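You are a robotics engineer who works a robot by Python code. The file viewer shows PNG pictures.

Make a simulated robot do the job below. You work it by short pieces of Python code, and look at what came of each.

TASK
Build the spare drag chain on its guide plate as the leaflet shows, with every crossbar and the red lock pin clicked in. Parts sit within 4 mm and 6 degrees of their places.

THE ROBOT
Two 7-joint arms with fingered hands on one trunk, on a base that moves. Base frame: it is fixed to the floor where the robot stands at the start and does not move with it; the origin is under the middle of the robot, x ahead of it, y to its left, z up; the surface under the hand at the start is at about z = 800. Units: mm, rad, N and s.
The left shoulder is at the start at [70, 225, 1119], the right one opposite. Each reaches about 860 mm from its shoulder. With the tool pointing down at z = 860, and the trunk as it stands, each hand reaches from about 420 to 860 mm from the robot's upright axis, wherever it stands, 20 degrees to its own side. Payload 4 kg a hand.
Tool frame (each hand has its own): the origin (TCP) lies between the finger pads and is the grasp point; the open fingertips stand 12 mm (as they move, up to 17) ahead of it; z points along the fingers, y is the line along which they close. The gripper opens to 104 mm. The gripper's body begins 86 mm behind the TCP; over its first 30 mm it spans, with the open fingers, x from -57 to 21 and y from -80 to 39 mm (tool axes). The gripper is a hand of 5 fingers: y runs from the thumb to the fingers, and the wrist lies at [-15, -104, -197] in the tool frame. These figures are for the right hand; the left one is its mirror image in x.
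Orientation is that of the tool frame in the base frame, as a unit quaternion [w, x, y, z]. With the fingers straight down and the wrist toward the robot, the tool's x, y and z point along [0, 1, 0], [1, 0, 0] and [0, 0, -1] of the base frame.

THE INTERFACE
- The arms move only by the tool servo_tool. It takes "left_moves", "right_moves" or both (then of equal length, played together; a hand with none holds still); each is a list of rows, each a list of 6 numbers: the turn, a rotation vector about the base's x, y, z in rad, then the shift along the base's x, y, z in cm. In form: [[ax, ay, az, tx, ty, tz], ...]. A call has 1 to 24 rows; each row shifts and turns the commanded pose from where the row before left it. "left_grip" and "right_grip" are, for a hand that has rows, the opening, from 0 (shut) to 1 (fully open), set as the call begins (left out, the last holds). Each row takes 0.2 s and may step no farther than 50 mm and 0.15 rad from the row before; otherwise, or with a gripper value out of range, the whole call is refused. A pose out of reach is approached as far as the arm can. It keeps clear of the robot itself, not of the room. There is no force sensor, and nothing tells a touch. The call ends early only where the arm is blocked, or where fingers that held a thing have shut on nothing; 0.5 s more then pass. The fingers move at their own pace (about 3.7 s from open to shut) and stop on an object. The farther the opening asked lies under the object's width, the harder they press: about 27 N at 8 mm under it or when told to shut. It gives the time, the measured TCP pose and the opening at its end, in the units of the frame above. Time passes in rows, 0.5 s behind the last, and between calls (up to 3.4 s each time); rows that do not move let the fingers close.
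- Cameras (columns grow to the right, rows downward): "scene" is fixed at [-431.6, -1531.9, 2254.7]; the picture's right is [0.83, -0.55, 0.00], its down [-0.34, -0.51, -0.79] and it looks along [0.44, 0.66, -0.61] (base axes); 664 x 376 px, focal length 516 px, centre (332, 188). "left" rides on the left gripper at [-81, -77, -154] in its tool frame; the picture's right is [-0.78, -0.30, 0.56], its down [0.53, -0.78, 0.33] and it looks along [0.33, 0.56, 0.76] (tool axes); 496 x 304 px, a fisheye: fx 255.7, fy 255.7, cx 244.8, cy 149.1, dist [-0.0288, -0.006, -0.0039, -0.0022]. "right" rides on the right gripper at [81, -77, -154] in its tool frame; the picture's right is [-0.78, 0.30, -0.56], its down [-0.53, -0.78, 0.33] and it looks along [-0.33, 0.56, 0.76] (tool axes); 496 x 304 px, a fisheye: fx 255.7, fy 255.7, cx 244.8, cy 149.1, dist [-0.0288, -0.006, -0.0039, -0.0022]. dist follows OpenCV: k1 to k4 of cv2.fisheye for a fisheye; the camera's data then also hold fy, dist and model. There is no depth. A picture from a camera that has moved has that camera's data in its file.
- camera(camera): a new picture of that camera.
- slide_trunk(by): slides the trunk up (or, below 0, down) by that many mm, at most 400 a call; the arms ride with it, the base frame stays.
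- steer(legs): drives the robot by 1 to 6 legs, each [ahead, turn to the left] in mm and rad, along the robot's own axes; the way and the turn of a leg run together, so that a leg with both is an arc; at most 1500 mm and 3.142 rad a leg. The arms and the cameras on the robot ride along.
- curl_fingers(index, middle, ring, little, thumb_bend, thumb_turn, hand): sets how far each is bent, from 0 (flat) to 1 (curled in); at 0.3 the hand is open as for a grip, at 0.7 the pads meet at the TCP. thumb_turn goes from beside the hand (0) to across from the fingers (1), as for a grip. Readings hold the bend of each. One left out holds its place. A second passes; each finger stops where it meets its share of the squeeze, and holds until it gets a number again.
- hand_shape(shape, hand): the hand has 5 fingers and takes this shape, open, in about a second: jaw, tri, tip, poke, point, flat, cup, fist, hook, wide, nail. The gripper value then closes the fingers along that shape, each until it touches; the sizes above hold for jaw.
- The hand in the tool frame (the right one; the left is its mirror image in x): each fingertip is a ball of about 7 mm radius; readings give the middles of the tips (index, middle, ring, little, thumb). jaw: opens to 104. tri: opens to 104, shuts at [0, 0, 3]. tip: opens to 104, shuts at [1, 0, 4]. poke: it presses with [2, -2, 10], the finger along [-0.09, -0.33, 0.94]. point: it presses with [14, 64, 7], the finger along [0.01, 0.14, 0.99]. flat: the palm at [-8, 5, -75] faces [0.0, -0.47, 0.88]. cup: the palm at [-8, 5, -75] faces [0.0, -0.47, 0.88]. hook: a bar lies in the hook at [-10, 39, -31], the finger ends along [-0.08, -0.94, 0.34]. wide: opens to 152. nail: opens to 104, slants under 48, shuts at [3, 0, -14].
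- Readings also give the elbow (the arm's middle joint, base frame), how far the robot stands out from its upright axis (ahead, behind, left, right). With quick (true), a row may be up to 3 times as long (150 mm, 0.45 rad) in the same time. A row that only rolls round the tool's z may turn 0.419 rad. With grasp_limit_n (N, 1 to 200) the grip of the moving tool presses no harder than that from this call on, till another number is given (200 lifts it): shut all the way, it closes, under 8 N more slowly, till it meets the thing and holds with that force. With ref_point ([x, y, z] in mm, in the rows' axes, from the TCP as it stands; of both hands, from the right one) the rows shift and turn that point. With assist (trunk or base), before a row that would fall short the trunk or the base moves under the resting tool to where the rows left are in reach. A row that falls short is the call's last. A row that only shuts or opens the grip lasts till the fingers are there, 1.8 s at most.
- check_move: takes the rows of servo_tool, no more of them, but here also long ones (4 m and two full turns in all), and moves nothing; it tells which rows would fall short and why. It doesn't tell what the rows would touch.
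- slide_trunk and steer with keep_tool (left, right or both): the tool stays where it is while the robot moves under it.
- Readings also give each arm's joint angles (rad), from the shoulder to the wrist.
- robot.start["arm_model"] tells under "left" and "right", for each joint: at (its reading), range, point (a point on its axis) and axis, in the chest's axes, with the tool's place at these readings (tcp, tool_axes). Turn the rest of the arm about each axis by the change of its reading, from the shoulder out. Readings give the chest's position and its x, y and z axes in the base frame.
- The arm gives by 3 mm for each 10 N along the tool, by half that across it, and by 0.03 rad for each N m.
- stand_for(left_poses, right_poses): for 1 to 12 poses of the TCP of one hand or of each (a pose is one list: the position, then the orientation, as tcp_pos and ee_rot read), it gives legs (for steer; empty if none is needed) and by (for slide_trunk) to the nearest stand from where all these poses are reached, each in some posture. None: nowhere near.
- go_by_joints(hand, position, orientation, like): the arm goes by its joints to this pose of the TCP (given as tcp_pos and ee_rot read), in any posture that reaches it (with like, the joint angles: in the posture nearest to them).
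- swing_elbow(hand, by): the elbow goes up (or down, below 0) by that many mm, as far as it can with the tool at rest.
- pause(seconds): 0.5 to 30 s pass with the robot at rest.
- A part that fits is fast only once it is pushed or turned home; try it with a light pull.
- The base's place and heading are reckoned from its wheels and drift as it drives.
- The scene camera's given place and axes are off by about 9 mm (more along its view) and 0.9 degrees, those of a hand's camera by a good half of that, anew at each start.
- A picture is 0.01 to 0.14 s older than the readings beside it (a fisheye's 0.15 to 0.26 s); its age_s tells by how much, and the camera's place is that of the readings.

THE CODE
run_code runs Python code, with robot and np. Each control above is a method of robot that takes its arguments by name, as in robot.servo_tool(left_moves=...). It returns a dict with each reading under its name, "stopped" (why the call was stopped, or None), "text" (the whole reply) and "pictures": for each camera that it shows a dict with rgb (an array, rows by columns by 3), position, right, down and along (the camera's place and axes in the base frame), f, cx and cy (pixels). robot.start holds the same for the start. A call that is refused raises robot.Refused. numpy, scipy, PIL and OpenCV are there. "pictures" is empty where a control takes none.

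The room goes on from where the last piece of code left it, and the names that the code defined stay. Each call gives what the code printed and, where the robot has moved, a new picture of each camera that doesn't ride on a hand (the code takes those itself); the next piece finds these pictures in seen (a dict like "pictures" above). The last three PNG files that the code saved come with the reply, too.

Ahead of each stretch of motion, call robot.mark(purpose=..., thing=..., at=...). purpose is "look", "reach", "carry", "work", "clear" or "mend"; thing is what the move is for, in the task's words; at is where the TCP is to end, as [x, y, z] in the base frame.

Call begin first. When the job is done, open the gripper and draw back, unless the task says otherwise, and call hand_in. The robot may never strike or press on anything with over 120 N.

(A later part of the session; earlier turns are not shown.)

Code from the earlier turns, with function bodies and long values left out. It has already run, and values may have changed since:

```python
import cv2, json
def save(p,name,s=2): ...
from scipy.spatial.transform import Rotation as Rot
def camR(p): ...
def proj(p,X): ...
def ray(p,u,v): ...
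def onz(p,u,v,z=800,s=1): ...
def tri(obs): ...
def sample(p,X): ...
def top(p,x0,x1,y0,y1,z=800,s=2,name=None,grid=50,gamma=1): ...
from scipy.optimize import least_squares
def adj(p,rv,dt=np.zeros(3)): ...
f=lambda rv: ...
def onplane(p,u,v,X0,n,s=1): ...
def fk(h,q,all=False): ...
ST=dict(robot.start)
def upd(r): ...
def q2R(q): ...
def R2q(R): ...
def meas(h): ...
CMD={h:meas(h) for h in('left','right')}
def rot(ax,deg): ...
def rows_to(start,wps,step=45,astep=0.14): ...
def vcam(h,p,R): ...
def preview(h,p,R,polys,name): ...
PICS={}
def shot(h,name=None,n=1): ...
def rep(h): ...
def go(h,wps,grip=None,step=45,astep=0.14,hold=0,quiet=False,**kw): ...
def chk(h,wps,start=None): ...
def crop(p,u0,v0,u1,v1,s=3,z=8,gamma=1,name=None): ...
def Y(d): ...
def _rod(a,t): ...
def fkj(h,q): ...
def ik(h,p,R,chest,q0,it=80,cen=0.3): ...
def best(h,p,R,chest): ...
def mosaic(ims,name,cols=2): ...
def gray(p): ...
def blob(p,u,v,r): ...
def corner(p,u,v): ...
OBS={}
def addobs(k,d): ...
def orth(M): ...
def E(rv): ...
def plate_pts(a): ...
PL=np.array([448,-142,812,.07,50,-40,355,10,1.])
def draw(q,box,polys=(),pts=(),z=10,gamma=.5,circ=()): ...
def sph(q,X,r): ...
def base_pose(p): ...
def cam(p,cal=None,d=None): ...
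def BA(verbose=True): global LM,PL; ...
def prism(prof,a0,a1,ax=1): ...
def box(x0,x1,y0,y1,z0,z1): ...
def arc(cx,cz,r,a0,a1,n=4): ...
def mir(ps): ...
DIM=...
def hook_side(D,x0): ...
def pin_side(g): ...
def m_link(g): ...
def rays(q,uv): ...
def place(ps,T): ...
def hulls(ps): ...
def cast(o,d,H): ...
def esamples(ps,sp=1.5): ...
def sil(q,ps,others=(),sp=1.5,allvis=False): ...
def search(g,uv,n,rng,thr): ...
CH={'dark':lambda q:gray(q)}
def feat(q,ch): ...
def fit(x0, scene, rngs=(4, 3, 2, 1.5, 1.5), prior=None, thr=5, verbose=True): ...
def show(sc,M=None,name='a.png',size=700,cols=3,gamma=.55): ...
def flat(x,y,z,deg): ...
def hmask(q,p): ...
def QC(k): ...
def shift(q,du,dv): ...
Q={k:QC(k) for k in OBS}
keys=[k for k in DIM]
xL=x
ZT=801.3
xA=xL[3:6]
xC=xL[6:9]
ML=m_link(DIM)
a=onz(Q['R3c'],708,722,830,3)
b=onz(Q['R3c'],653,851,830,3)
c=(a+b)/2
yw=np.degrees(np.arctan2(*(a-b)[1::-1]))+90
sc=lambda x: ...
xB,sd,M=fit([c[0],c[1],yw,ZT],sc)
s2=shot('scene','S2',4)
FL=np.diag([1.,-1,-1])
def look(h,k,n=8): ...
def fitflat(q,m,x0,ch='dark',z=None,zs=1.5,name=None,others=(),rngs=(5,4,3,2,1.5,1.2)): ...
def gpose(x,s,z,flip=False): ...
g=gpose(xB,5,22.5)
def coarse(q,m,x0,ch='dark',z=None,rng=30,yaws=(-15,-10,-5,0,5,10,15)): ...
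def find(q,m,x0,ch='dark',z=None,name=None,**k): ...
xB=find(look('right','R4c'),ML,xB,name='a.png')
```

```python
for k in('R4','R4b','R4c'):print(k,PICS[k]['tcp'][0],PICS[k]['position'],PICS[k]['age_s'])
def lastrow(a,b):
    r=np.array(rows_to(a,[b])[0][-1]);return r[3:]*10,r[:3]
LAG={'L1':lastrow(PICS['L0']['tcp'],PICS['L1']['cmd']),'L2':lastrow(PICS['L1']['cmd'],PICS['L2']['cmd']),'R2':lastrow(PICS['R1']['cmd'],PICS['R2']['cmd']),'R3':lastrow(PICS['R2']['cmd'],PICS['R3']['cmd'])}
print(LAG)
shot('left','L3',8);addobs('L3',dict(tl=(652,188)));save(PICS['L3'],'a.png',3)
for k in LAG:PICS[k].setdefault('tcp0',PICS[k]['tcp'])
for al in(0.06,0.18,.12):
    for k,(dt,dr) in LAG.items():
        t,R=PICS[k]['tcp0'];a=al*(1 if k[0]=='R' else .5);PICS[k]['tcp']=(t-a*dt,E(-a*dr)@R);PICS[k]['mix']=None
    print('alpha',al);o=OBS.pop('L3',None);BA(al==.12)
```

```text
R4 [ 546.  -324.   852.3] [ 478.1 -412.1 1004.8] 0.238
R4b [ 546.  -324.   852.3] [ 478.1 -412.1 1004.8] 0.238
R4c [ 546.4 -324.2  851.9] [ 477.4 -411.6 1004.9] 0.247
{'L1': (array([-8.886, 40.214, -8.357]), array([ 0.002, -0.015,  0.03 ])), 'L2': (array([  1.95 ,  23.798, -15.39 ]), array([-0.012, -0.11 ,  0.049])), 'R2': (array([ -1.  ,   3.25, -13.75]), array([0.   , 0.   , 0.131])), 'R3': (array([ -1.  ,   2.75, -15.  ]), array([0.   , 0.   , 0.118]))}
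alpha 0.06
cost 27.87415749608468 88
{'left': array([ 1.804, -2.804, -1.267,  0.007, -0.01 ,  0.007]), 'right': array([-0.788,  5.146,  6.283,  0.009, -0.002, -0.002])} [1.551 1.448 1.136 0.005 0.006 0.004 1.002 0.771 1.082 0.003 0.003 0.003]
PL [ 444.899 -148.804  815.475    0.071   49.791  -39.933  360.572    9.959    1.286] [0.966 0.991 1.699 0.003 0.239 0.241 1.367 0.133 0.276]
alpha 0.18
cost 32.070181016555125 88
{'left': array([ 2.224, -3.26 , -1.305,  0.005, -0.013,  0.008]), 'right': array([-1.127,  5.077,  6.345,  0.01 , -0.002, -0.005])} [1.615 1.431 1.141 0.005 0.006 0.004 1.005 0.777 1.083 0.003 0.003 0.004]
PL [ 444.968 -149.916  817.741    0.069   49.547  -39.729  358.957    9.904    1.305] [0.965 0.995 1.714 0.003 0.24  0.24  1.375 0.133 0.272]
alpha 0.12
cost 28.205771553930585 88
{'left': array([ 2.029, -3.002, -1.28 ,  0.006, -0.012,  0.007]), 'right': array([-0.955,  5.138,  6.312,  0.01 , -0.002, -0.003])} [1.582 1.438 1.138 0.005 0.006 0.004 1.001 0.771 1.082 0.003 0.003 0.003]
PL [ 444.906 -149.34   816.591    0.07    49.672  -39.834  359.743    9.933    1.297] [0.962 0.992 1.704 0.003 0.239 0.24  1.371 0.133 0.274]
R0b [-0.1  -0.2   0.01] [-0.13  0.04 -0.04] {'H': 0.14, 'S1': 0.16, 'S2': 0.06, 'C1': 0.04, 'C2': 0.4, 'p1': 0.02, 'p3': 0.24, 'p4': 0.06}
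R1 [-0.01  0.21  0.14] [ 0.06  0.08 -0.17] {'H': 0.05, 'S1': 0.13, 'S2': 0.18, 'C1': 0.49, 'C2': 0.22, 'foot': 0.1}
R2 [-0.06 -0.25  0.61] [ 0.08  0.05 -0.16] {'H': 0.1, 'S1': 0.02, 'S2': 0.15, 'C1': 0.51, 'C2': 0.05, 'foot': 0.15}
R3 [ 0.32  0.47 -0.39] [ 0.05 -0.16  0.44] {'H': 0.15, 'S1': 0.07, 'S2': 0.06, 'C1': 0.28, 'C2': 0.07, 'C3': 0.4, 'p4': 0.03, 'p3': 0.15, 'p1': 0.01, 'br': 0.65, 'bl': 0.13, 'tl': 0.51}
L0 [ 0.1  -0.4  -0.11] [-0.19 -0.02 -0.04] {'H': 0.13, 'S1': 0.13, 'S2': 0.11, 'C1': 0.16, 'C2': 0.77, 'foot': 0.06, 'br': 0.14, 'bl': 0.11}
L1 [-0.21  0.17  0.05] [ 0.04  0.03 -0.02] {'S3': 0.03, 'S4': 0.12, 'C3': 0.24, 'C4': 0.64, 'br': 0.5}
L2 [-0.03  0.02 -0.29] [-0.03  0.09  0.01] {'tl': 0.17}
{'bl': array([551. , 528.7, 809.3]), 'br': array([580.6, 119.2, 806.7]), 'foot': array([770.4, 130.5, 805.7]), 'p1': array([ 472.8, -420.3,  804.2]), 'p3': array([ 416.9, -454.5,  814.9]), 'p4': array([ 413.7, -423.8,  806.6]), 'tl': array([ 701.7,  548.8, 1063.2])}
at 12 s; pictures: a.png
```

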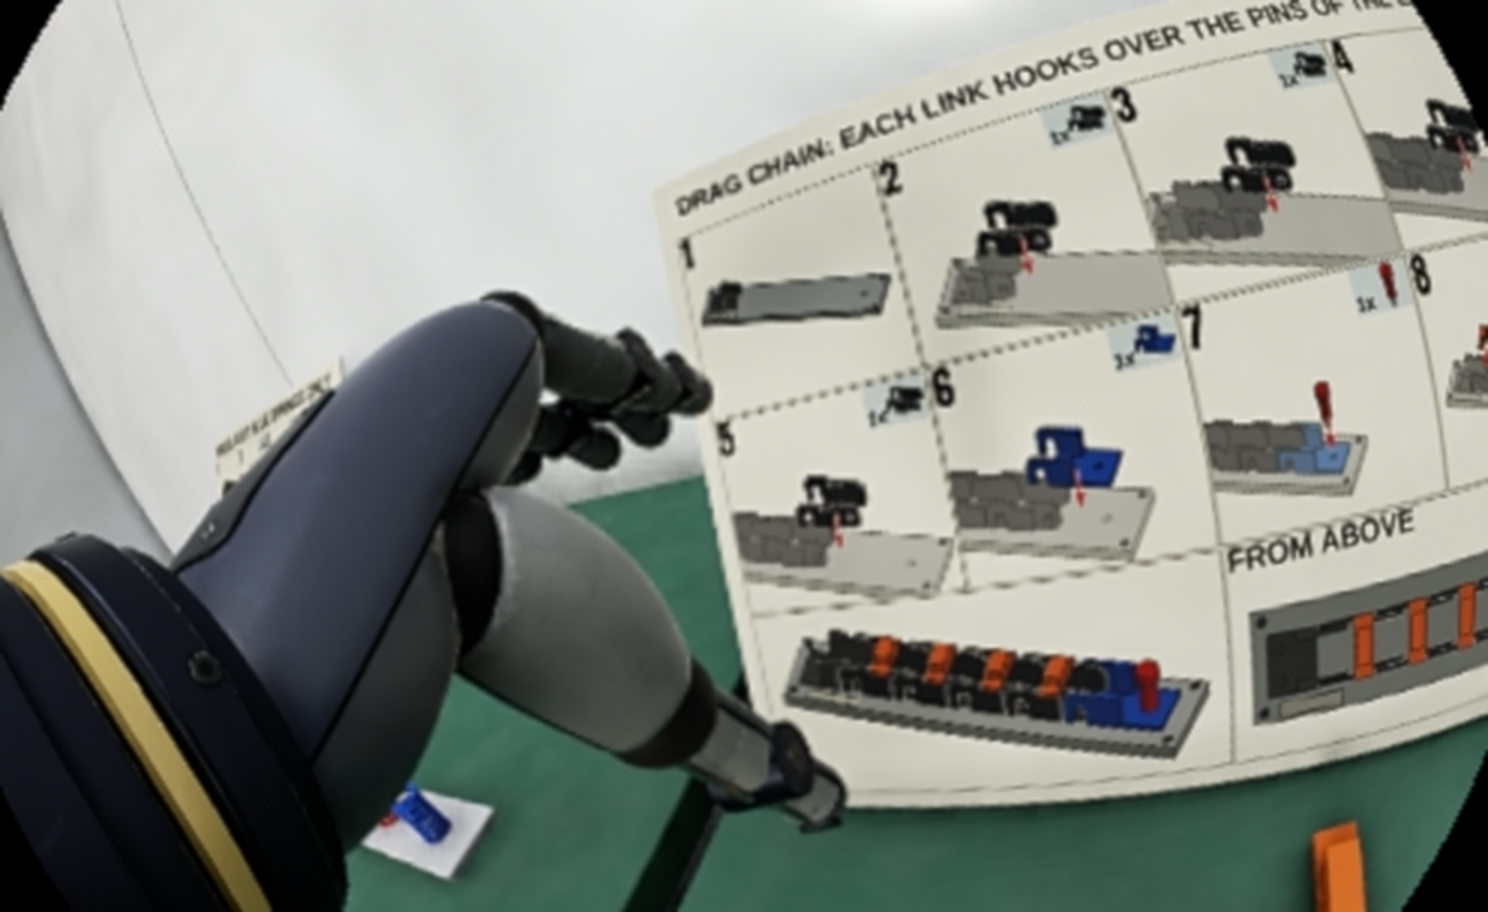

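```python
for k,(dt,dr) in LAG.items():
    t,R=PICS[k]['tcp0'];a=.08*(1 if k[0]=='R' else .5);PICS[k]['tcp']=(t-a*dt,E(-a*dr)@R);PICS[k]['mix']=None
BA(False);ZT=803.3
def ease(rows,hold):
    l=np.array(rows[-1])
    if np.linalg.norm(l[3:])>.6 or np.linalg.norm(l[:3])>.03: rows=rows[:-1]+[(l*f).tolist() for f in(.7,.3)]
    return rows+[[0.]*6]*hold
def go(h,wps,grip=None,step=45,astep=0.14,hold=1,quiet=False,**kw):
    rows,end=rows_to(CMD[h],wps,step,astep);rows=ease(rows,hold) if rows else [[0.]*6]*hold
    for i in range(0,len(rows),24):
        a={h+'_moves':rows[i:i+24]}
        if grip is not None and i==0:a[h+'_grip']=float(grip)
        r=upd(robot.servo_tool(**a,**kw))
        if r['stopped']:
            print('STOPPED',r['stopped']);CMD[h]=meas(h);rep(h);raise RuntimeError('stopped')
    CMD[h]=end
    if not quiet:rep(h)
    return r
xB=find(QC('R4c'),ML,xB)
g=gpose(xB,5,22)
robot.mark(purpose='reach',thing='first chain link',at=g[0].tolist())
go('right',[(g[0]+[0,0,23],g[1],15),(g[0],None,12)])
xB=find(look('right','R5'),ML,xB,name='a.png');print(gpose(xB,5,22)[0],g[0])
```

```text
cost 27.59357632543644 88
{'left': array([ 1.886, -2.862, -1.268,  0.007, -0.011,  0.007]), 'right': array([-0.846,  5.147,  6.292,  0.01 , -0.002, -0.002])} [1.561 1.445 1.137 0.005 0.006 0.004 1.001 0.771 1.082 0.003 0.003 0.003]
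PL [ 444.897 -148.978  815.843    0.071   49.752  -39.901  360.289    9.951    1.29 ] [0.964 0.991 1.7   0.003 0.239 0.24  1.368 0.133 0.275]
n [156] rms px 0.19
flat [ 566.101 -333.027  187.326  803.386] [0.127 0.209 0.139 0.386]
right tcp [ 561.2 -334.5  825.5] err [ 0.059 -0.836  0.2  ] rot err deg [-0.015  0.229  0.013] open 81.1 q [1.082, 0.84, -0.972, 1.082, 1.831, -1.597, -1.539] t 14.0
n [186] rms px 0.25
flat [ 565.563 -334.918  187.294  803.185] [0.094 0.203 0.112 0.311]
[ 560.604 -335.552  825.3  ] [ 561.141 -333.664  825.3  ]
at 14 s; pictures: scene, a.png
```

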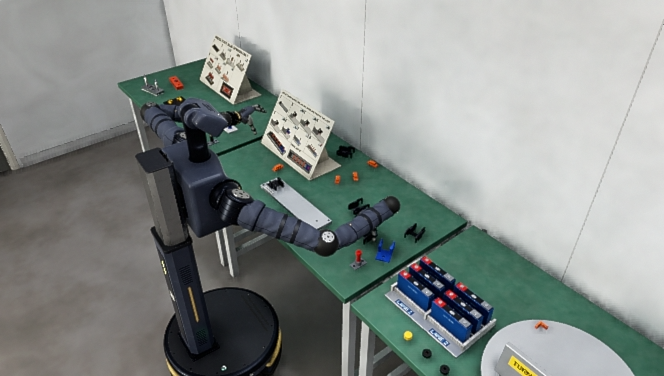

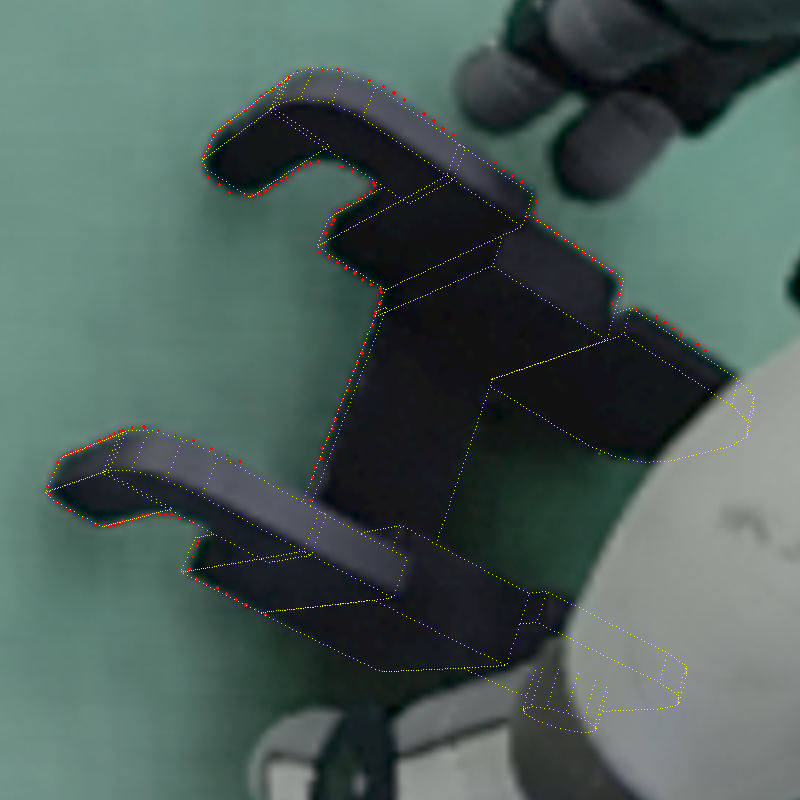

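```python
def grip(h,mm,hold=1,**k):
    r=upd(robot.servo_tool(**{h+'_moves':[[0.]*6]*hold,h+'_grip':mm/104.},**k));print('grip',r['stopped'],ST[h+'_opening'],ST[h+'_fingertips'],ST['time']);return r
def compose(A,B):return A[0]+A[1]@B[0],A[1]@B[1]
def inv(A):return -A[1].T@A[0],A[1].T
def pert(T,x):return T[0]+T[1]@x[:3],T[1]@E(np.radians(x[3:6]))
def diff(A,B):
    D=compose(inv(A),B);return np.r_[D[0],np.degrees(Rot.from_matrix(D[1]).as_rotvec())]
def fit6(q,m,T0,ch='dark',name=None,others=(),ps=(3,3,3,3,3,3),rngs=(5,4,3,2,1.5,1.2)):
    sc=lambda x:[(q,place(m,pert(T0,x)),others,ch)]
    x,sd,M=fit(np.zeros(6),sc,rngs=rngs,prior=lambda x:x/np.array(ps));print('fit6',x,sd)
    if name:show(sc(x),M,name,size=800)
    return pert(T0,x)
GN=inv((np.array([5,0,22.]),FL))   # link in the tool frame, nominal
grip('right',44,hold=2)
robot.mark(purpose='carry',thing='first chain link',at=[427,107,838])
go('right',[(CMD['right'][0]+[0,0,15],None,8),(CMD['right'][0]+[-20,25,70],Y(88),30)])
q=look('right','R6');T=fit6(q,ML,compose(q['T'],GN),name='a.png');print(ST['right_fingertips']);save(q,'b.png',3)
```

```text
grip None 45.7 [[9.4, 30.9, 4.0], [-9.4, 31.2, 3.8], [-25.1, -7.2, -61.6], [-35.5, -7.3, -68.2], [-0.1, -33.6, 3.0]] 15.7
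right tcp [ 541.3 -307.5  894.8] err [ 0.159  1.164 -0.5  ] rot err deg [0.119 0.227 0.052] open 48.0 q [1.11, 0.963, -0.937, 1.379, 1.874, -1.524, -1.189] t 17.3
n [211] rms px 0.26
fit6 [ 0.511  1.255 -0.386  0.968 -0.85  -0.187] [0.114 0.138 0.251 0.141 0.221 0.08 ]
[[9.4, 30.9, 4.0], [-9.4, 31.2, 3.8], [-24.7, -4.6, -65.2], [-36.8, -5.7, -70.3], [0.4, -33.6, 3.6]]
at 17 s; pictures: scene, a.png, b.png
```

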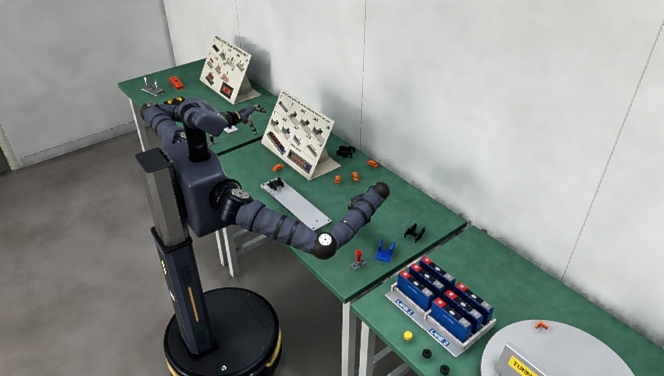

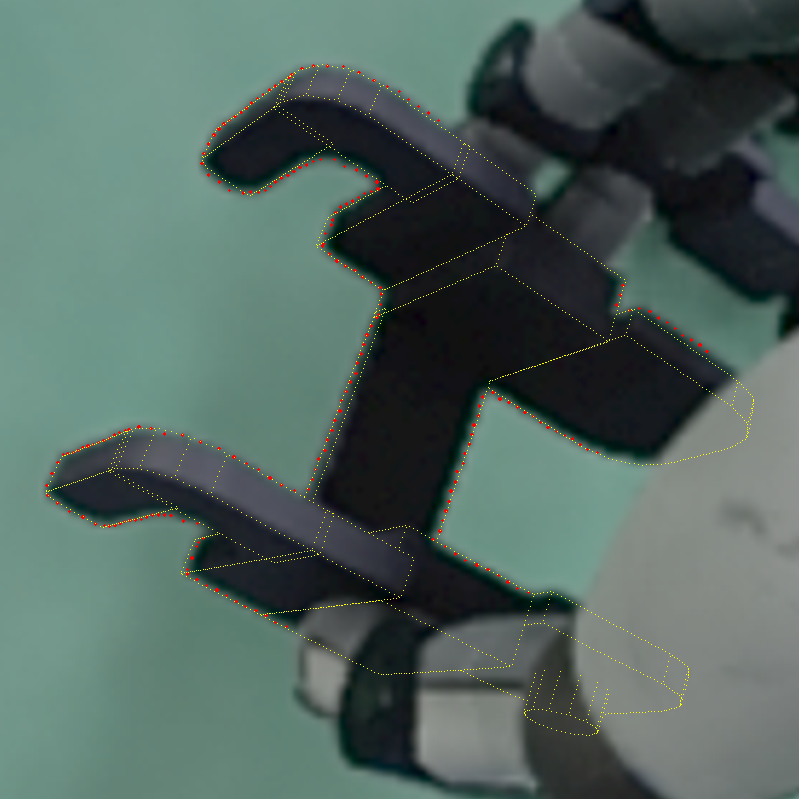

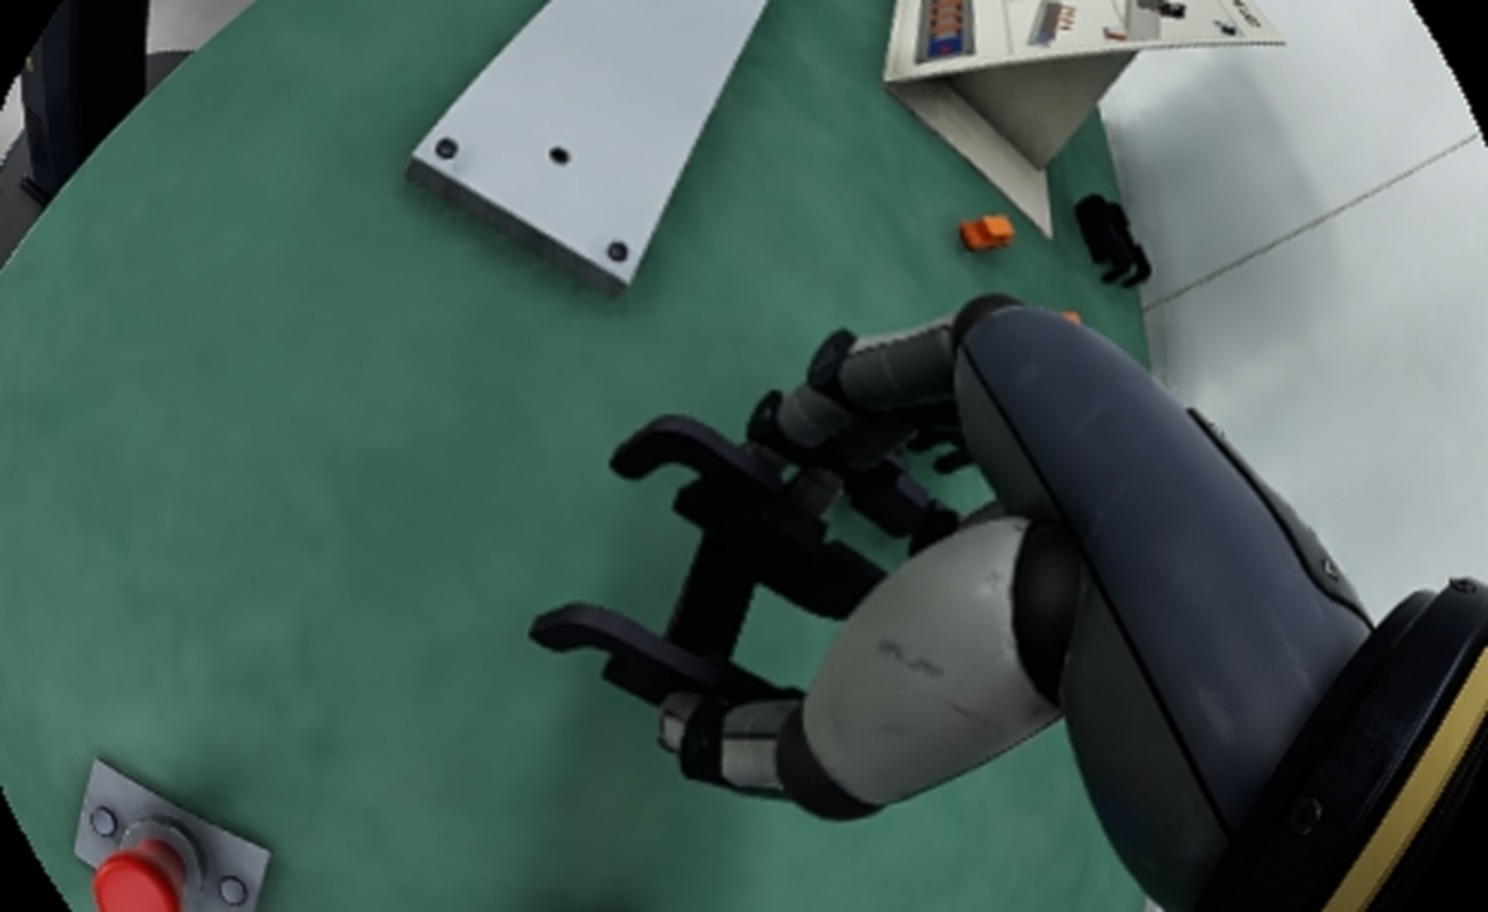

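```python
GT=compose(inv(q['T']),T)
def PT(s,z=0,v=0):
    R=rot('z',90+np.degrees(PL[3]));return PL[:3]+R@[s,v,z],R
def tcp_for(Tobj,G):return compose(Tobj,inv(G))
w2=tcp_for(PT(250,45),GT);w1=((470,-90,900),Y(40))
print(robot.check_move(right_moves=rows_to(CMD['right'],[w1,w2])[0])['text'])
go('right',[w1,w2])
q=look('right','R7');save(q,'a.png',3)
```

```text
every row is in reach
right fingertips at the last pose, as now bent (base frame): [[458.0, 116.0, 879.0], [459.0, 98.0, 879.0], [424.0, 81.0, 948.0], [423.0, 69.0, 953.0], [393.0, 103.0, 879.0]]
right tcp [426.1 108.2 882.6] err [-1.609  2.933 -0.578] rot err deg [-0.079  0.104 -0.037] open 48.0 q [1.29, 0.023, -1.473, 1.915, 0.661, -1.855, 1.62] t 20.0
at 20 s; pictures: scene, a.png
```

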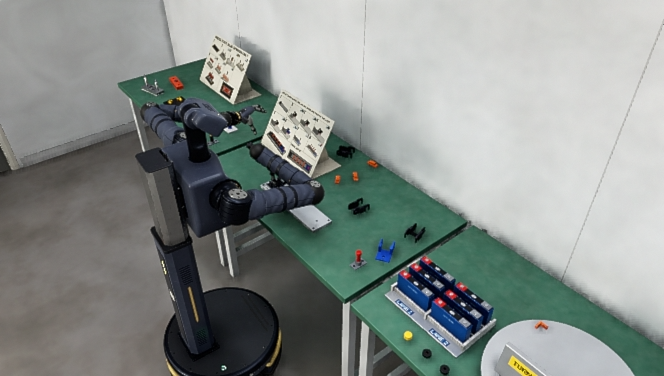

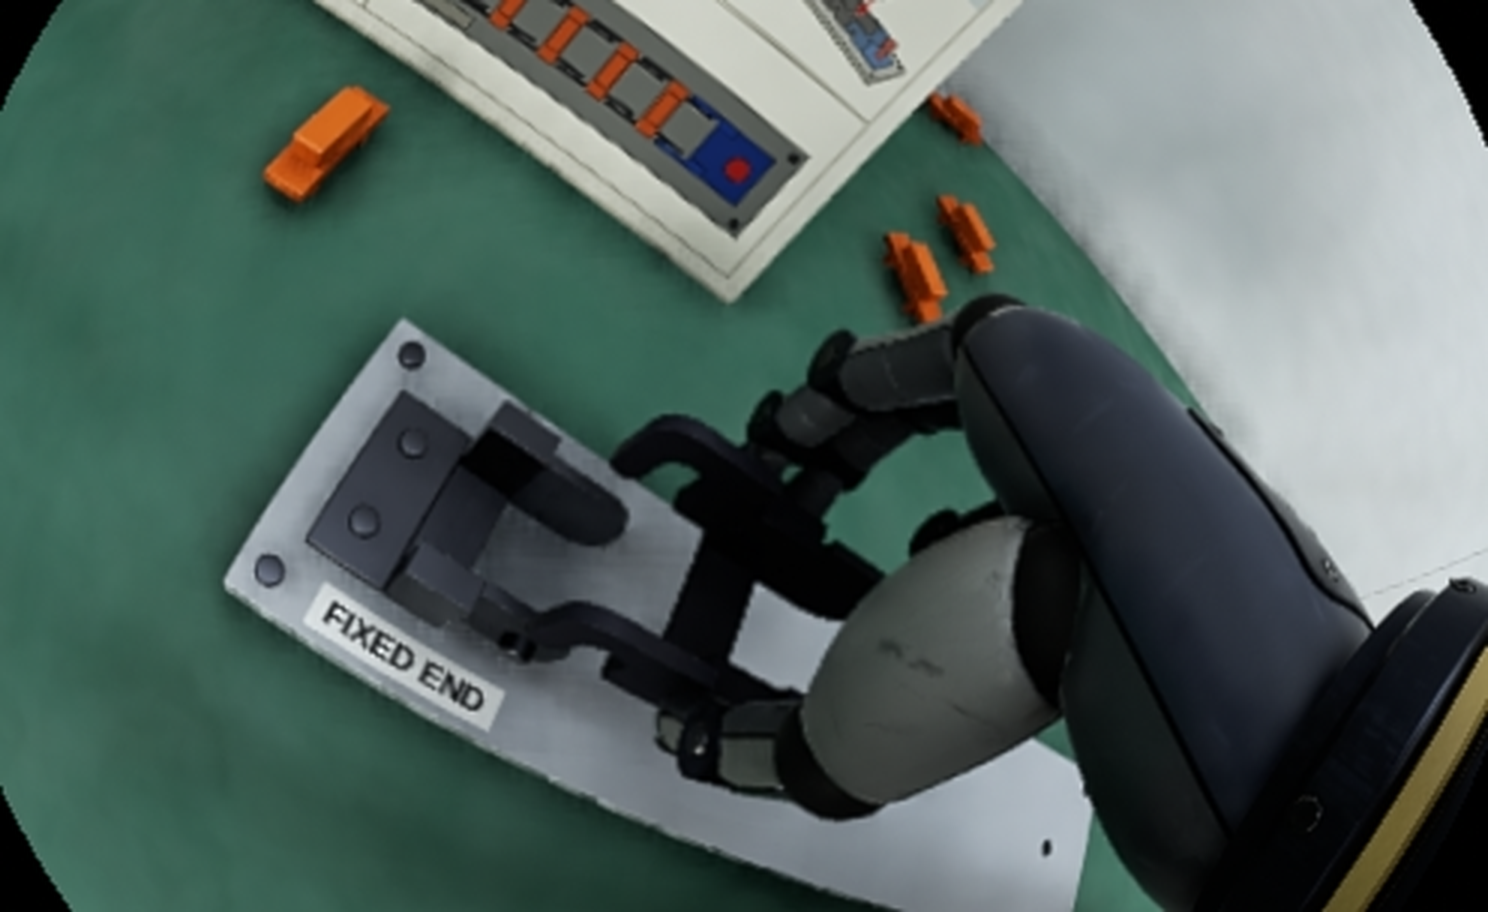

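```python
addobs('R6',dict(H=(559,155),S1=(617,251),S2=(446,149),C1=(631,284),C2=(412,155),foot=(1052,238),p4=(97,758),p3=(73,847),p1=(272,852),tr=(1286,43),br=(885,84)))
addobs('R7',dict(H=(1047,847),S3=(411,355),S4=(269,571),C3=(403,318),C4=(222,583),br=(731,304)))
for k in OBS:OBS[k].pop('p3',None)
BA()
for k in OBS:Q[k]=QC(k)
FD=dict(fx=38,fh=4,hb=32)
def m_fix(f):
    g=dict(DIM);g['hb']=f['hb'];return mir(pin_side(g))+[box(-g['b'],g['b'],-g['vi']-1,g['vi']+1,0,g['hw']),box(g['b'],f['fx'],-g['wo'],g['wo'],0,f['fh'])]
q=Q['R7'];Th=fit6(q,ML,compose(q['T'],GT),others=place(m_fix(FD),PT(310)),rngs=(2,1.5,1.2))
def sc(x):
    m=place(m_fix(dict(zip(FD,x[4:]))),pert(PT(310),[x[0],x[1],x[2],0,0,x[3]]))
    return [(Q['R7'],m,place(ML,Th),'dark'),(Q['L1'],m,[],'dark')]
x,sd,M=fit([0,0,0,0,38,4,32],sc,prior=lambda x:np.array([x[2]/.3]));print(x,sd);show(sc(x),M,size=900)
```

```text
cost 19611.82661093843 118
{'left': array([ 1.06 , -3.039, -1.031,  0.006, -0.004,  0.007]), 'right': array([-1.455,  5.137,  7.379,  0.009, -0.003, -0.006])} [1.378 1.375 1.084 0.005 0.005 0.003 0.772 0.738 0.954 0.003 0.002 0.003]
PL [ 445.099 -147.782  814.096    0.07    49.918  -40.109  363.222   10.05     1.416] [0.78  0.845 1.258 0.002 0.19  0.211 0.973 0.105 0.217]
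R0b [-0.06  0.23 -0.1 ] [ 0.05  0.05 -0.09] {'H': 0.16, 'S1': 0.18, 'S2': 0.09, 'C1': 0.09, 'C2': 0.35, 'p1': 0.09, 'p4': 0.18}
R1 [-0.1   0.68  0.05] [ 0.14  0.17 -0.28] {'H': 0.06, 'S1': 0.14, 'S2': 0.21, 'C1': 0.49, 'C2': 0.2, 'foot': 0.28}
R2 [-0.24  0.05  0.63] [ 0.12  0.17 -0.52] {'H': 0.12, 'S1': 0.02, 'S2': 0.17, 'C1': 0.61, 'C2': 0.09, 'foot': 0.45}
R3 [ 0.25  0.25 -0.16] [ 0.03 -0.07  0.11] {'H': 0.15, 'S1': 0.17, 'S2': 0.04, 'C1': 0.2, 'C2': 0.09, 'C3': 0.21, 'p4': 0.06, 'p1': 0.04, 'tr': 2476.03, 'br': 0.62, 'bl': 0.1, 'tl': 0.7}
L0 [ 0.08 -0.4   0.38] [-0.23 -0.03  0.04] {'H': 0.16, 'S1': 0.16, 'S2': 0.1, 'C1': 0.08, 'C2': 0.82, 'foot': 0.18, 'br': 0.36, 'bl': 0.08}
L1 [-0.14  0.79  0.13] [ 0.27 -0.01 -0.03] {'S3': 0.06, 'S4': 0.15, 'C3': 0.21, 'C4': 0.58, 'br': 0.73}
L2 [-0.04  0.02 -0.38] [-0.05  0.12  0.01] {'tl': 0.22}
R6 [ 0.02 -0.69 -1.78] [-0.36 -0.33  0.22] {'H': 0.15, 'S1': 0.09, 'S2': 0.13, 'C1': 0.18, 'C2': 0.14, 'foot': 0.43, 'p4': 0.16, 'p1': 0.08, 'tr': 2415.81, 'br': 0.14}
R7 [ 0.24 -1.02  0.74] [-0.21 -0.2   0.54] {'H': 0.09, 'S3': 0.09, 'S4': 0.25, 'C3': 0.17, 'C4': 0.68, 'br': 0.31}
{'bl': array([551.3, 540.5, 805.6]), 'br': array([581.7, 124.2, 803.1]), 'foot': array([773.6, 135.3, 801.5]), 'p1': array([ 474.2, -421. ,  797.3]), 'p4': array([ 413.9, -424.3,  802. ]), 'tl': array([ 700.9,  550. , 1063. ]), 'tr': array([-12673022.2,  -5038915.8,  21570169.6])}
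n [190] rms px 0.27
fit6 [-0.259 -0.394 -1.152 -0.375 -0.127 -0.335] [0.126 0.159 0.276 0.147 0.234 0.089]
n [244, 247] rms px 0.27
[ 3.212 -0.008  0.772 -0.12  36.359  3.68  33.921] [0.074 0.052 0.185 0.079 0.09  0.269 0.241]
at 20 s; pictures: a.png
```

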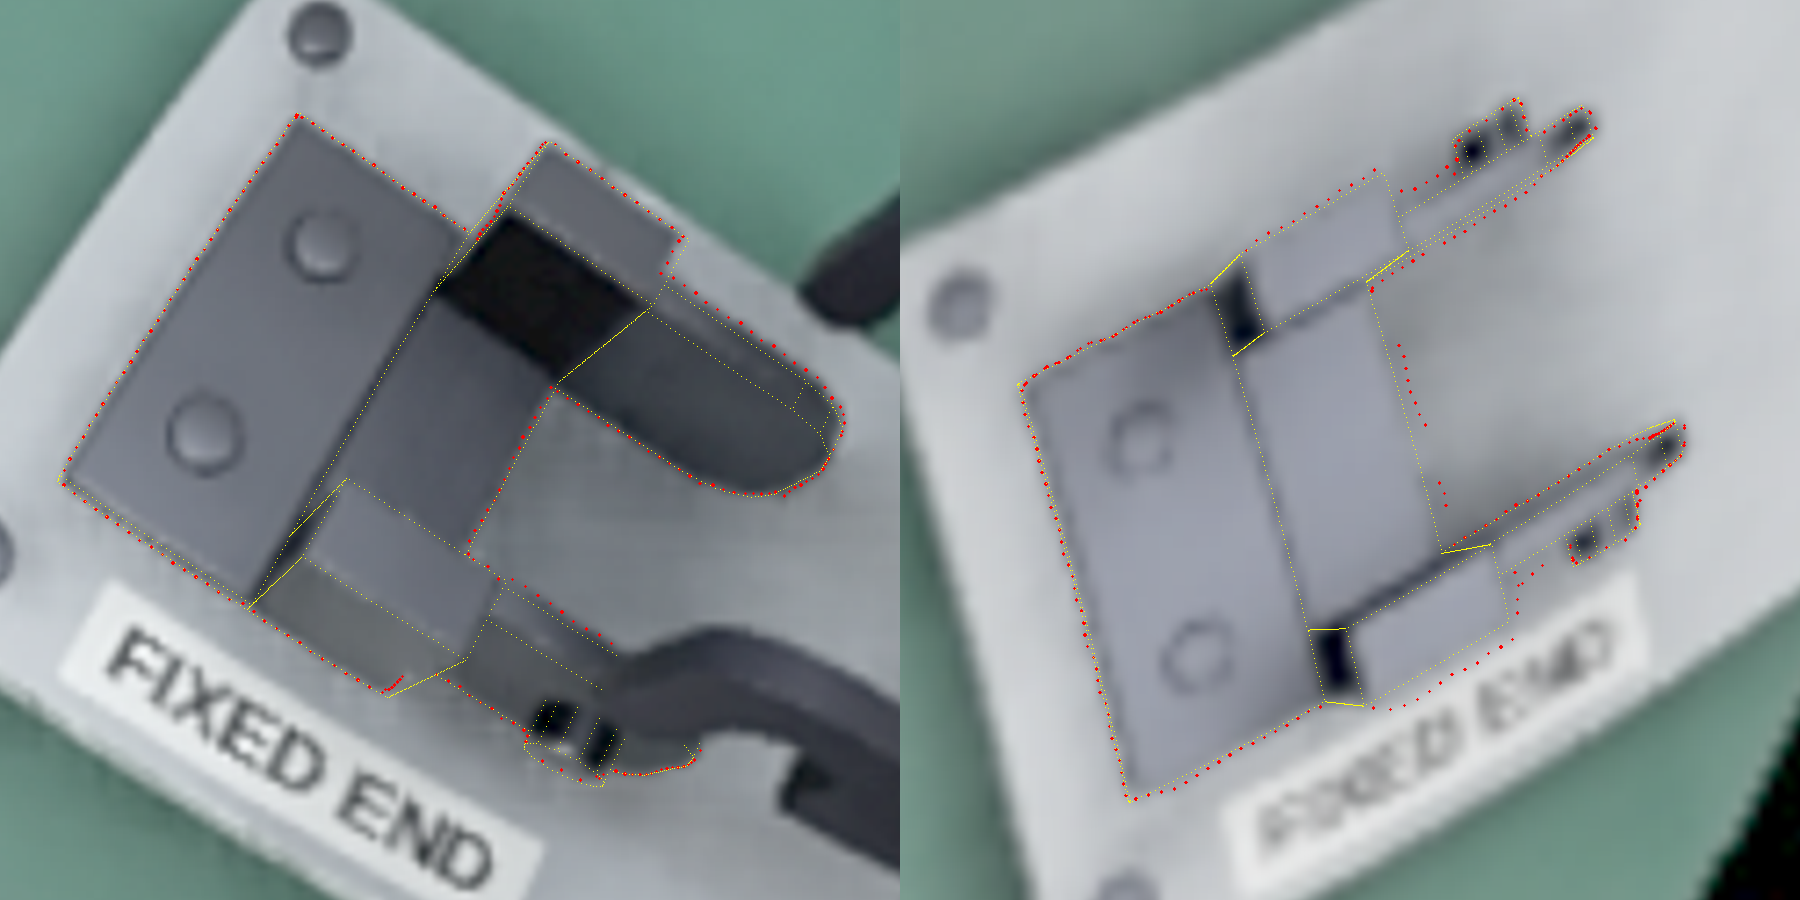

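```python
for k in OBS:OBS[k].pop('tr',None);OBS[k].pop('p1',None)
SP=1.0;BA()
for k in list(Q):Q[k]=QC(k)
BIAS=0.
def fit(x0,scene,rngs=(4,3,2,1.5,1.5),prior=None,thr=5,verbose=True):
    x=np.array(x0,float)
    for rng in rngs:
        M=[]
        for q,ps,ot,ch in scene(x):
            A,B,t,uv,n=sil(q,ps,ot)
            if len(A)==0:M.append((A,B,t,uv,n,np.zeros(0)));continue
            off,ok,b=search(feat(q,ch),uv,n,rng,thr);M.append((A[ok],B[ok],t[ok],(uv+off[:,None]*n)[ok],n[ok],np.clip(b[ok]/(5*thr),0,1)))
        def f(x):
            r=[]
            for (q,ps,ot,ch),(A,B,t,uv,n,w) in zip(scene(x),M):
                V=np.concatenate(ps);e=((proj(q,V[A]*(1-t)+V[B]*t)-uv)*n).sum(1)+(q.get('bias',BIAS) if ch=='dark' else 0);c=rng*.25;r.append(w*np.sign(e)*c*np.sqrt(np.log1p((e/c)**2))/.4)
            if prior:r.append(prior(x))
            return np.concatenate(r)
        s=least_squares(f,x,max_nfev=12,x_scale='jac');x=s.x
    sd=np.sqrt(np.diag(np.linalg.pinv(s.jac.T@s.jac)));N=sum(len(m[0]) for m in M)
    if verbose:print('n',[len(m[0]) for m in M],'rms px %.2f'%(.4*np.sqrt(np.mean(s.fun[:N]**2))))
    return x,sd,M
def hook_side(g,x0):
    c=g['sc']
    return [box(x0,g['xs0'],g['wi'],g['wo'],0,g['hh']),
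      prism([(g['xs0']-1,g['hs']),(g['xe'],g['hs'])]+arc(g['xe']-g['rh'],g['hh']-g['rh'],g['rh'],0,90,5)+[(g['xs0']-1,g['hh'])],g['wi'],g['wo']),
      prism([(g['xs1'],g['zf']),(g['xe']-g['cf'],g['zf']),(g['xe'],g['zf']+g['cz']),(g['xe'],g['hs']+.1),(g['xs1'],g['hs']+.1)],g['wi'],g['wo']),
      prism([(g['xs1']+.2,g['hs']-c),(g['xs1']+.2,g['hs']+.2),(g['xs1']-c,g['hs']+.2)],g['wi'],g['wo']),
      prism([(g['xs0']-.2,g['hs']-c),(g['xs0']-.2,g['hs']+.2),(g['xs0']+c,g['hs']+.2)],g['wi'],g['wo'])]
DIM.update(sc=1.5,cz=3);keys=list(DIM);d0=np.array([DIM[k] for k in keys]);nk=len(keys);ML=m_link(DIM);ZT=PL[2]-12
VW=[]
for x_,ks in((xL[:3],('R0b','R1','R2')),(xA,('R0b','R1','L0')),(xC,('R0b','L0')),([550.5,-323.3,188.2],('R3c',)),(xB,('R4c','R5'))):
    for k in ks:
        y=fitflat(Q[k],ML,x_,rngs=(3,2));VW.append((k,flat(y[0],y[1],y[3],y[2]),.3))
VW+=[('R6',compose(Q['R6']['T'],compose(inv(Q['R7']['T']),Th)),1),('R7',Th,1)]
def sc(x):
    m=m_link(dict(zip(keys,x[:nk])));s=x[nk+1:].reshape(-1,6)
    return [(dict(Q[k],bias=x[nk]),place(m,pert(T,s[j])),place(m_fix(FD),PT(313)) if k=='R7' else [],'dark') for j,(k,T,a) in enumerate(VW)]
pw=np.concatenate([[1.5,1.5,1.5,a,a,1] for k,T,a in VW])
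x,sd,M=fit(np.r_[d0,0,np.zeros(6*len(VW))],sc,rngs=(2,1.5,1.2,1.2),prior=lambda x:np.r_[(x[:nk]-d0)/2,x[nk+1:]/pw])
print({k:(round(a,2),round(b,2)) for k,a,b in zip(keys+['bias'],x.tolist(),sd.tolist())});print(x[nk+1:].reshape(-1,6));xL2=x
show(sc(x)[-4:],M[-4:],size=800,cols=2)
```

```text
cost 50.097358584007424 114
{'left': array([ 1.052, -3.016, -1.051,  0.006, -0.005,  0.007]), 'right': array([-1.401,  5.121,  7.251,  0.009, -0.003, -0.006])} [1.387 1.385 1.108 0.005 0.005 0.003 0.794 0.753 0.987 0.003 0.002 0.003]
PL [ 445.005 -147.835  814.294    0.07    49.907  -40.097  363.081   10.048    1.412] [0.834 0.89  1.336 0.003 0.198 0.215 1.047 0.106 0.217]
R0b [-0.11  0.29 -0.17] [ 0.04  0.05 -0.11] {'H': 0.16, 'S1': 0.17, 'S2': 0.08, 'C1': 0.09, 'C2': 0.36, 'p4': 0.12}
R1 [-0.16  0.87  0.11] [ 0.12  0.16 -0.28] {'H': 0.06, 'S1': 0.15, 'S2': 0.21, 'C1': 0.5, 'C2': 0.2, 'foot': 0.23}
R2 [-0.33  0.1   0.85] [ 0.11  0.16 -0.52] {'H': 0.12, 'S1': 0.03, 'S2': 0.16, 'C1': 0.61, 'C2': 0.08, 'foot': 0.41}
R3 [ 0.26  0.33 -0.22] [ 0.04 -0.06  0.12] {'H': 0.15, 'S1': 0.16, 'S2': 0.04, 'C1': 0.22, 'C2': 0.09, 'C3': 0.2, 'p4': 0.06, 'br': 0.6, 'bl': 0.1, 'tl': 0.66}
L0 [ 0.09 -0.57  0.53] [-0.21 -0.03  0.04] {'H': 0.16, 'S1': 0.16, 'S2': 0.1, 'C1': 0.08, 'C2': 0.82, 'foot': 0.18, 'br': 0.34, 'bl': 0.08}
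L1 [-0.21  1.11  0.16] [ 0.22 -0.01 -0.04] {'S3': 0.07, 'S4': 0.15, 'C3': 0.21, 'C4': 0.59, 'br': 0.69}
L2 [-0.05  0.03 -0.56] [-0.04  0.11  0.01] {'tl': 0.21}
R6 [ 0.17 -0.9  -2.15] [-0.29 -0.31  0.23] {'H': 0.15, 'S1': 0.09, 'S2': 0.13, 'C1': 0.2, 'C2': 0.15, 'foot': 0.37, 'p4': 0.1, 'br': 0.16}
R7 [ 0.34 -1.4   0.91] [-0.19 -0.17  0.55] {'H': 0.09, 'S3': 0.07, 'S4': 0.23, 'C3': 0.17, 'C4': 0.7, 'br': 0.29}
{'bl': array([551.2, 540.6, 805.6]), 'br': array([581.5, 124. , 803.4]), 'foot': array([773.3, 135.2, 801.8]), 'p4': array([ 413.8, -424.3,  801.6]), 'tl': array([ 700.7,  549.8, 1062.9])}
n [320] rms px 0.20
flat [ 510.299 -294.947  192.142  803.284] [0.229 0.079 0.116 0.861]
n [267] rms px 0.14
flat [ 510.6   -295.319  192.597  801.192] [0.22  0.076 0.108 0.68 ]
n [247] rms px 0.17
flat [ 510.427 -295.8    192.506  802.542] [0.137 0.124 0.108 0.476]
n [342] rms px 0.21
flat [ 641.882 -175.749   -1.306  801.073] [0.383 0.193 0.135 0.704]
n [312] rms px 0.23
flat [ 642.003 -175.243   -1.079  800.295] [0.404 0.244 0.137 0.563]
n [353] rms px 0.25
flat [ 642.077 -175.757   -1.628  800.382] [0.293 0.27  0.161 0.803]
n [330] rms px 0.26
flat [ 735.24  -439.214  196.83   801.332] [0.575 0.321 0.155 0.794]
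n [318] rms px 0.20
flat [ 736.044 -438.895  196.538  800.244] [0.446 0.759 0.191 0.83 ]
n [199] rms px 0.17
flat [ 551.019 -322.715  188.602  801.668] [0.151 0.093 0.089 0.346]
n [160] rms px 0.23
flat [ 566.395 -332.67   187.556  802.636] [0.147 0.233 0.143 0.4  ]
n [194] rms px 0.29
flat [ 565.893 -334.572  187.563  802.412] [0.089 0.189 0.109 0.289]
n [306, 262, 238, 324, 289, 327, 287, 306, 203, 157, 187, 210, 196] rms px 0.14
{'wo': (27.58, 0.07), 'wi': (22.48, 0.07), 'vo': (22.08, 0.09), 'vi': (17.93, 0.07), 'b': (9.74, 0.08), 'hb': (28.51, 0.23), 'hh': (33.53, 0.24), 'hi': (33.45, 0.24), 'xe': (42.61, 0.1), 'xs0': (22.01, 0.12), 'xs1': (33.58, 0.1), 'hs': (21.88, 0.29), 'zf': (0.32, 0.26), 'xi': (39.72, 0.19), 'ri': (10.99, 0.48), 'zi': (-0.39, 0.25), 'pr': (5.19, 0.14), 'pz': (16.71, 0.51), 'px': (27.92, 0.25), 'pw': (27.52, 0.12), 'hw': (2.49, 0.34), 'rh': (9.34, 0.29), 'cf': (2.02, 0.59), 'sc': (3.55, 0.34), 'cz': (2.03, 0.4), 'bias': (-0.14, 0.03)}
[[ 0.183 -0.104  1.095  0.119 -0.064 -0.021]
 [ 0.035 -0.052  0.098 -0.033 -0.026 -0.02 ]
 [ 0.053  0.052 -0.171  0.296  0.037 -0.123]
 [-0.25  -0.158  0.72   0.006 -0.077 -0.155]
 [-0.034 -0.032  0.157 -0.007  0.118 -0.153]
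 [-0.023 -0.06   0.302 -0.144  0.035  0.215]
 [-0.192  0.312 -0.466  0.175 -0.247  0.136]
 [ 0.145  0.351 -0.494  0.118 -0.149  0.147]
 [-0.097  0.016  0.134 -0.039 -0.034 -0.102]
 [-0.243 -0.214 -0.386  0.085  0.002  0.093]
 [-0.224 -0.265 -0.522  0.175  0.022 -0.013]
 [-0.637 -0.248  0.15  -0.107  0.607  0.628]
 [-0.357 -0.118  0.061 -0.338  0.601  0.158]]
at 20 s; pictures: a.png
```

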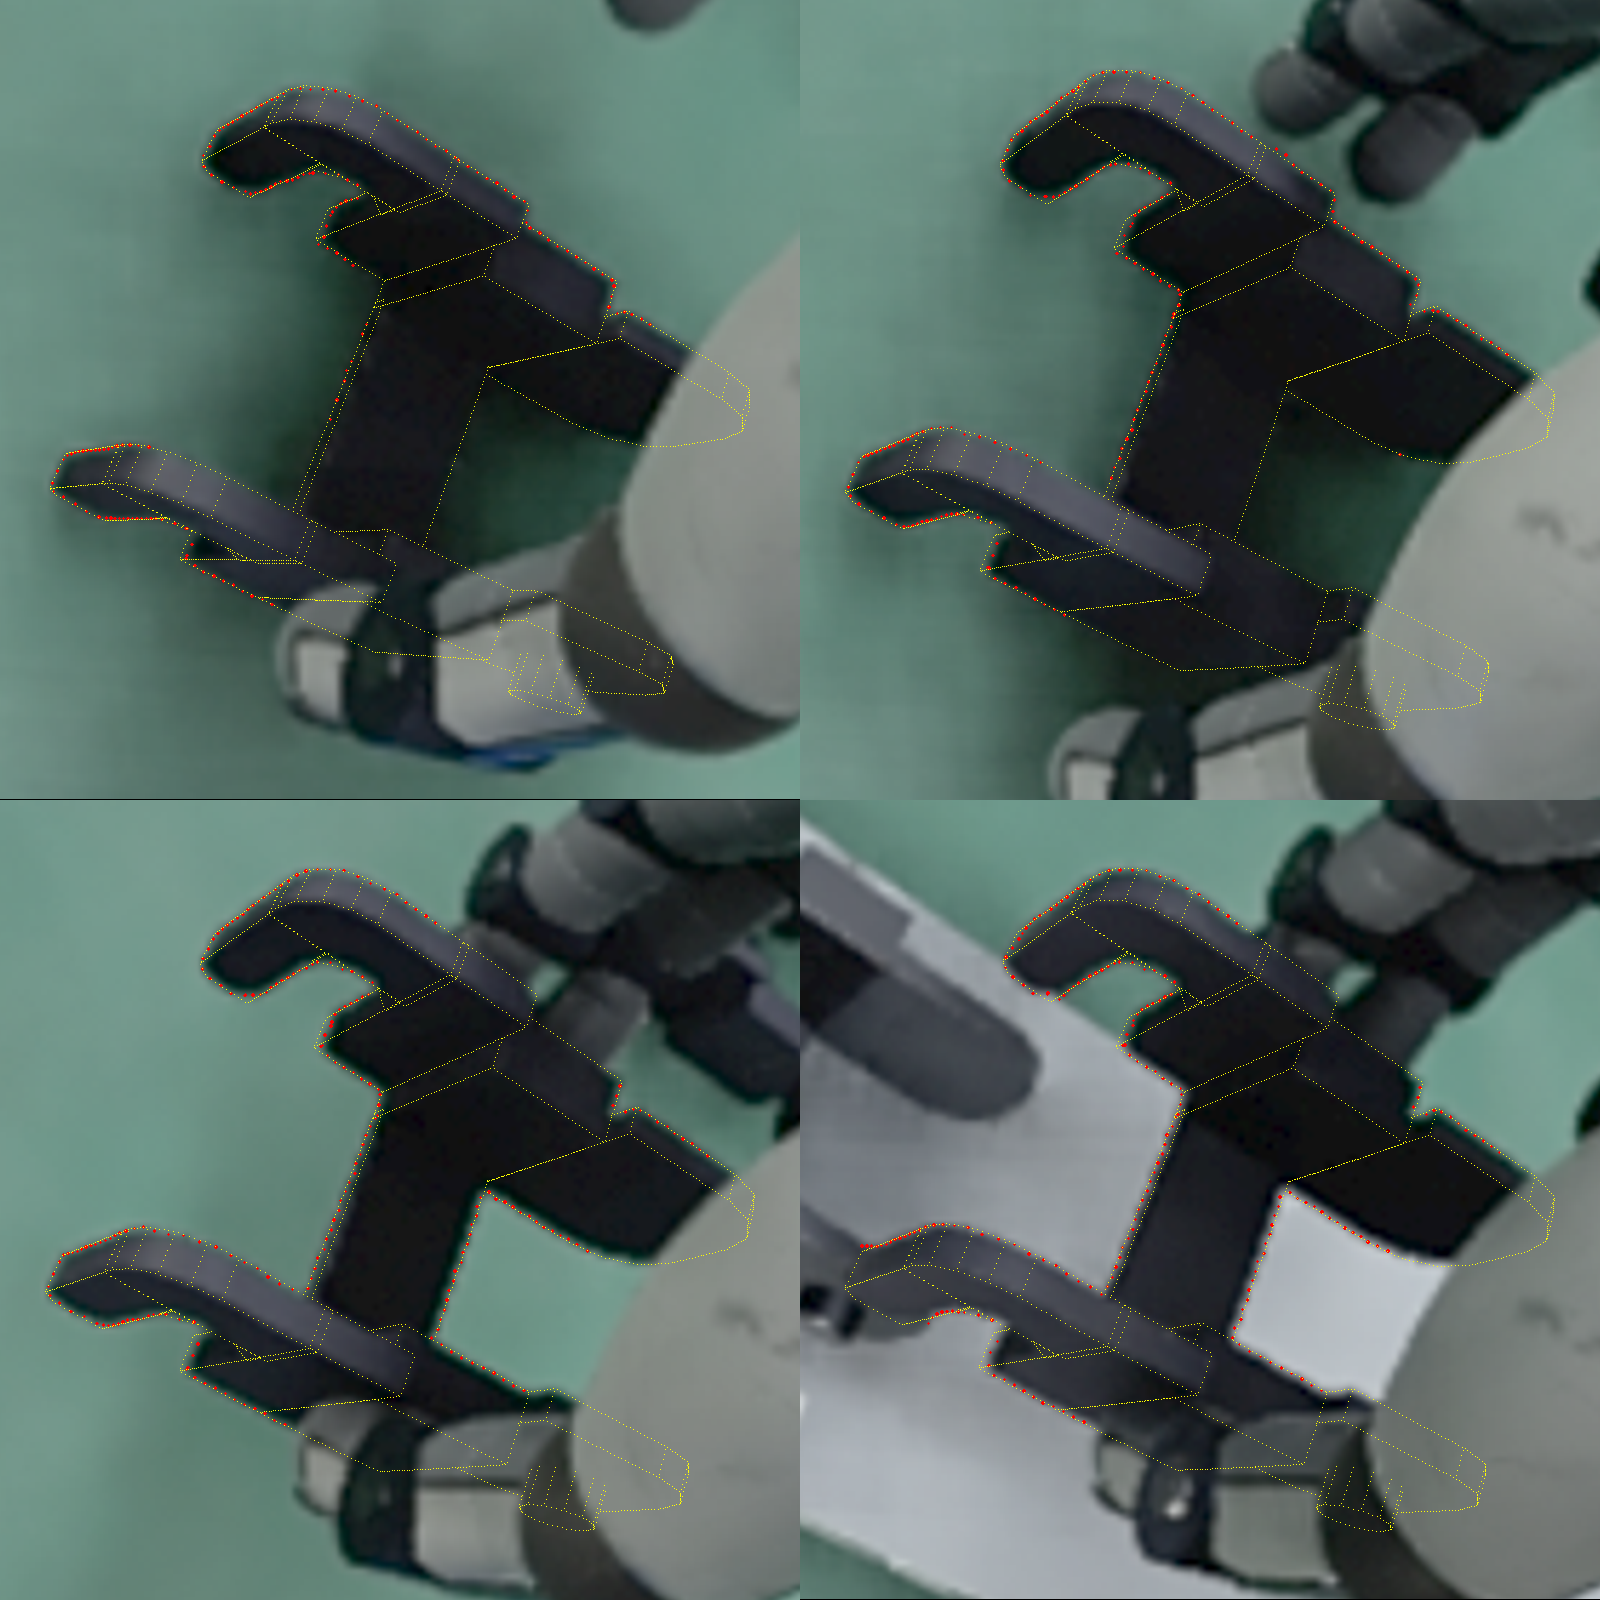

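```python
DIM.update(dict(zip(keys,xL2[:nk].tolist())));BIAS=float(xL2[nk]);ML=m_link(DIM)
Th=pert(Th,xL2[-6:]);q=Q['R7'];GT=compose(inv(q['T']),Th);print(diff(GN,GT))
def sc(x):
    m=place(m_fix(dict(zip(FD,x[4:]))),pert(PT(313),[x[0],x[1],x[2],0,0,x[3]]))
    return [(Q['R7'],m,place(ML,Th),'dark'),(Q['L1'],m,[],'dark')]
x,sd,M=fit([0,0,0,0,36.4,3.7,34],sc,rngs=(2,1.5,1.2),prior=lambda x:np.array([x[2]/.3]));print(x,sd);FD=dict(zip(FD,x[4:].tolist()));MF=m_fix(FD);SF=313+x[0]
def rel(h,Tnow,Tgoal):
    # commanded pose that takes the held part from Tnow to Tgoal
    dR=Tgoal[1]@Tnow[1].T;p,R=CMD[h];pm=meas(h)[0]
    return p+(Tgoal[0]-Tnow[0])+(dR-np.eye(3))@(pm-Tnow[0]),dR@R
def pair(q,mh,Th0,mt,Tt0,name='a.png',chh='dark',ph=(1,1,1,1,1,1),pt=(3,3,3,.3,.3,1),oth=(),rngs=(4,3,2,1.5,1.2)):
    def sc(x):
        a=place(mh,pert(Th0,x[:6]));b=place(mt,pert(Tt0,x[6:]));return [(q,a,b+list(oth),chh),(q,b,a+list(oth),'dark')]
    x,sd,M=fit(np.zeros(12),sc,rngs=rngs,prior=lambda x:x/np.r_[ph,pt]);print('held',x[:6],sd[:6]);print('targ',x[6:],sd[6:])
    if name:show(sc(x),M,name,size=850)
    return pert(Th0,x[:6]),pert(Tt0,x[6:])
def hookerr(Th,Tt,xh=27.8):
    d=diff(pert(Tt,[-28,0,0,0,0,0]),pert(Th,[xh,0,0,0,0,0]));print('hook vs pin (along, side, up, roll, pitch, yaw)',d);return d
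Tf=pert(PT(313),[x[0],x[1],x[2],0,0,x[3]]);hookerr(Th,Tf)
go('right',[rel('right',Th,pert(Tf,[-55.8,0,37,0,0,0]))],step=5,hold=2)
q=look('right','R8');Th,Tf=pair(q,ML,compose(q['T'],GT),MF,PT(SF));hookerr(Th,Tf)
```

```text
[ 0.179  0.745 -1.606  0.233 -0.344 -0.379]
n [237, 231] rms px 0.21
[ 0.114 -0.067  0.774 -0.006 36.451  3.842 33.982] [0.078 0.059 0.185 0.086 0.095 0.275 0.245]
hook vs pin (along, side, up, roll, pitch, yaw) [-6.943  0.573 44.857 -0.789  0.77   0.366]
right tcp [427.2 112.8 873.8] err [-0.787  0.855 -1.235] rot err deg [-0.249  0.01  -0.072] open 48.0 q [1.323, 0.017, -1.52, 1.888, 0.698, -1.799, 1.667] t 21.1
n [177, 251] rms px 0.16
held [ 0.044  0.042  0.045  0.052 -0.054 -0.003] [0.096 0.127 0.208 0.13  0.194 0.086]
targ [-4.106  0.96   0.172  0.313  0.116  0.171] [0.04  0.09  0.213 0.187 0.21  0.102]
hook vs pin (along, side, up, roll, pitch, yaw) [ 3.047 -0.775 35.786 -0.18  -0.188 -0.769]
at 21 s; pictures: scene, a.png
```

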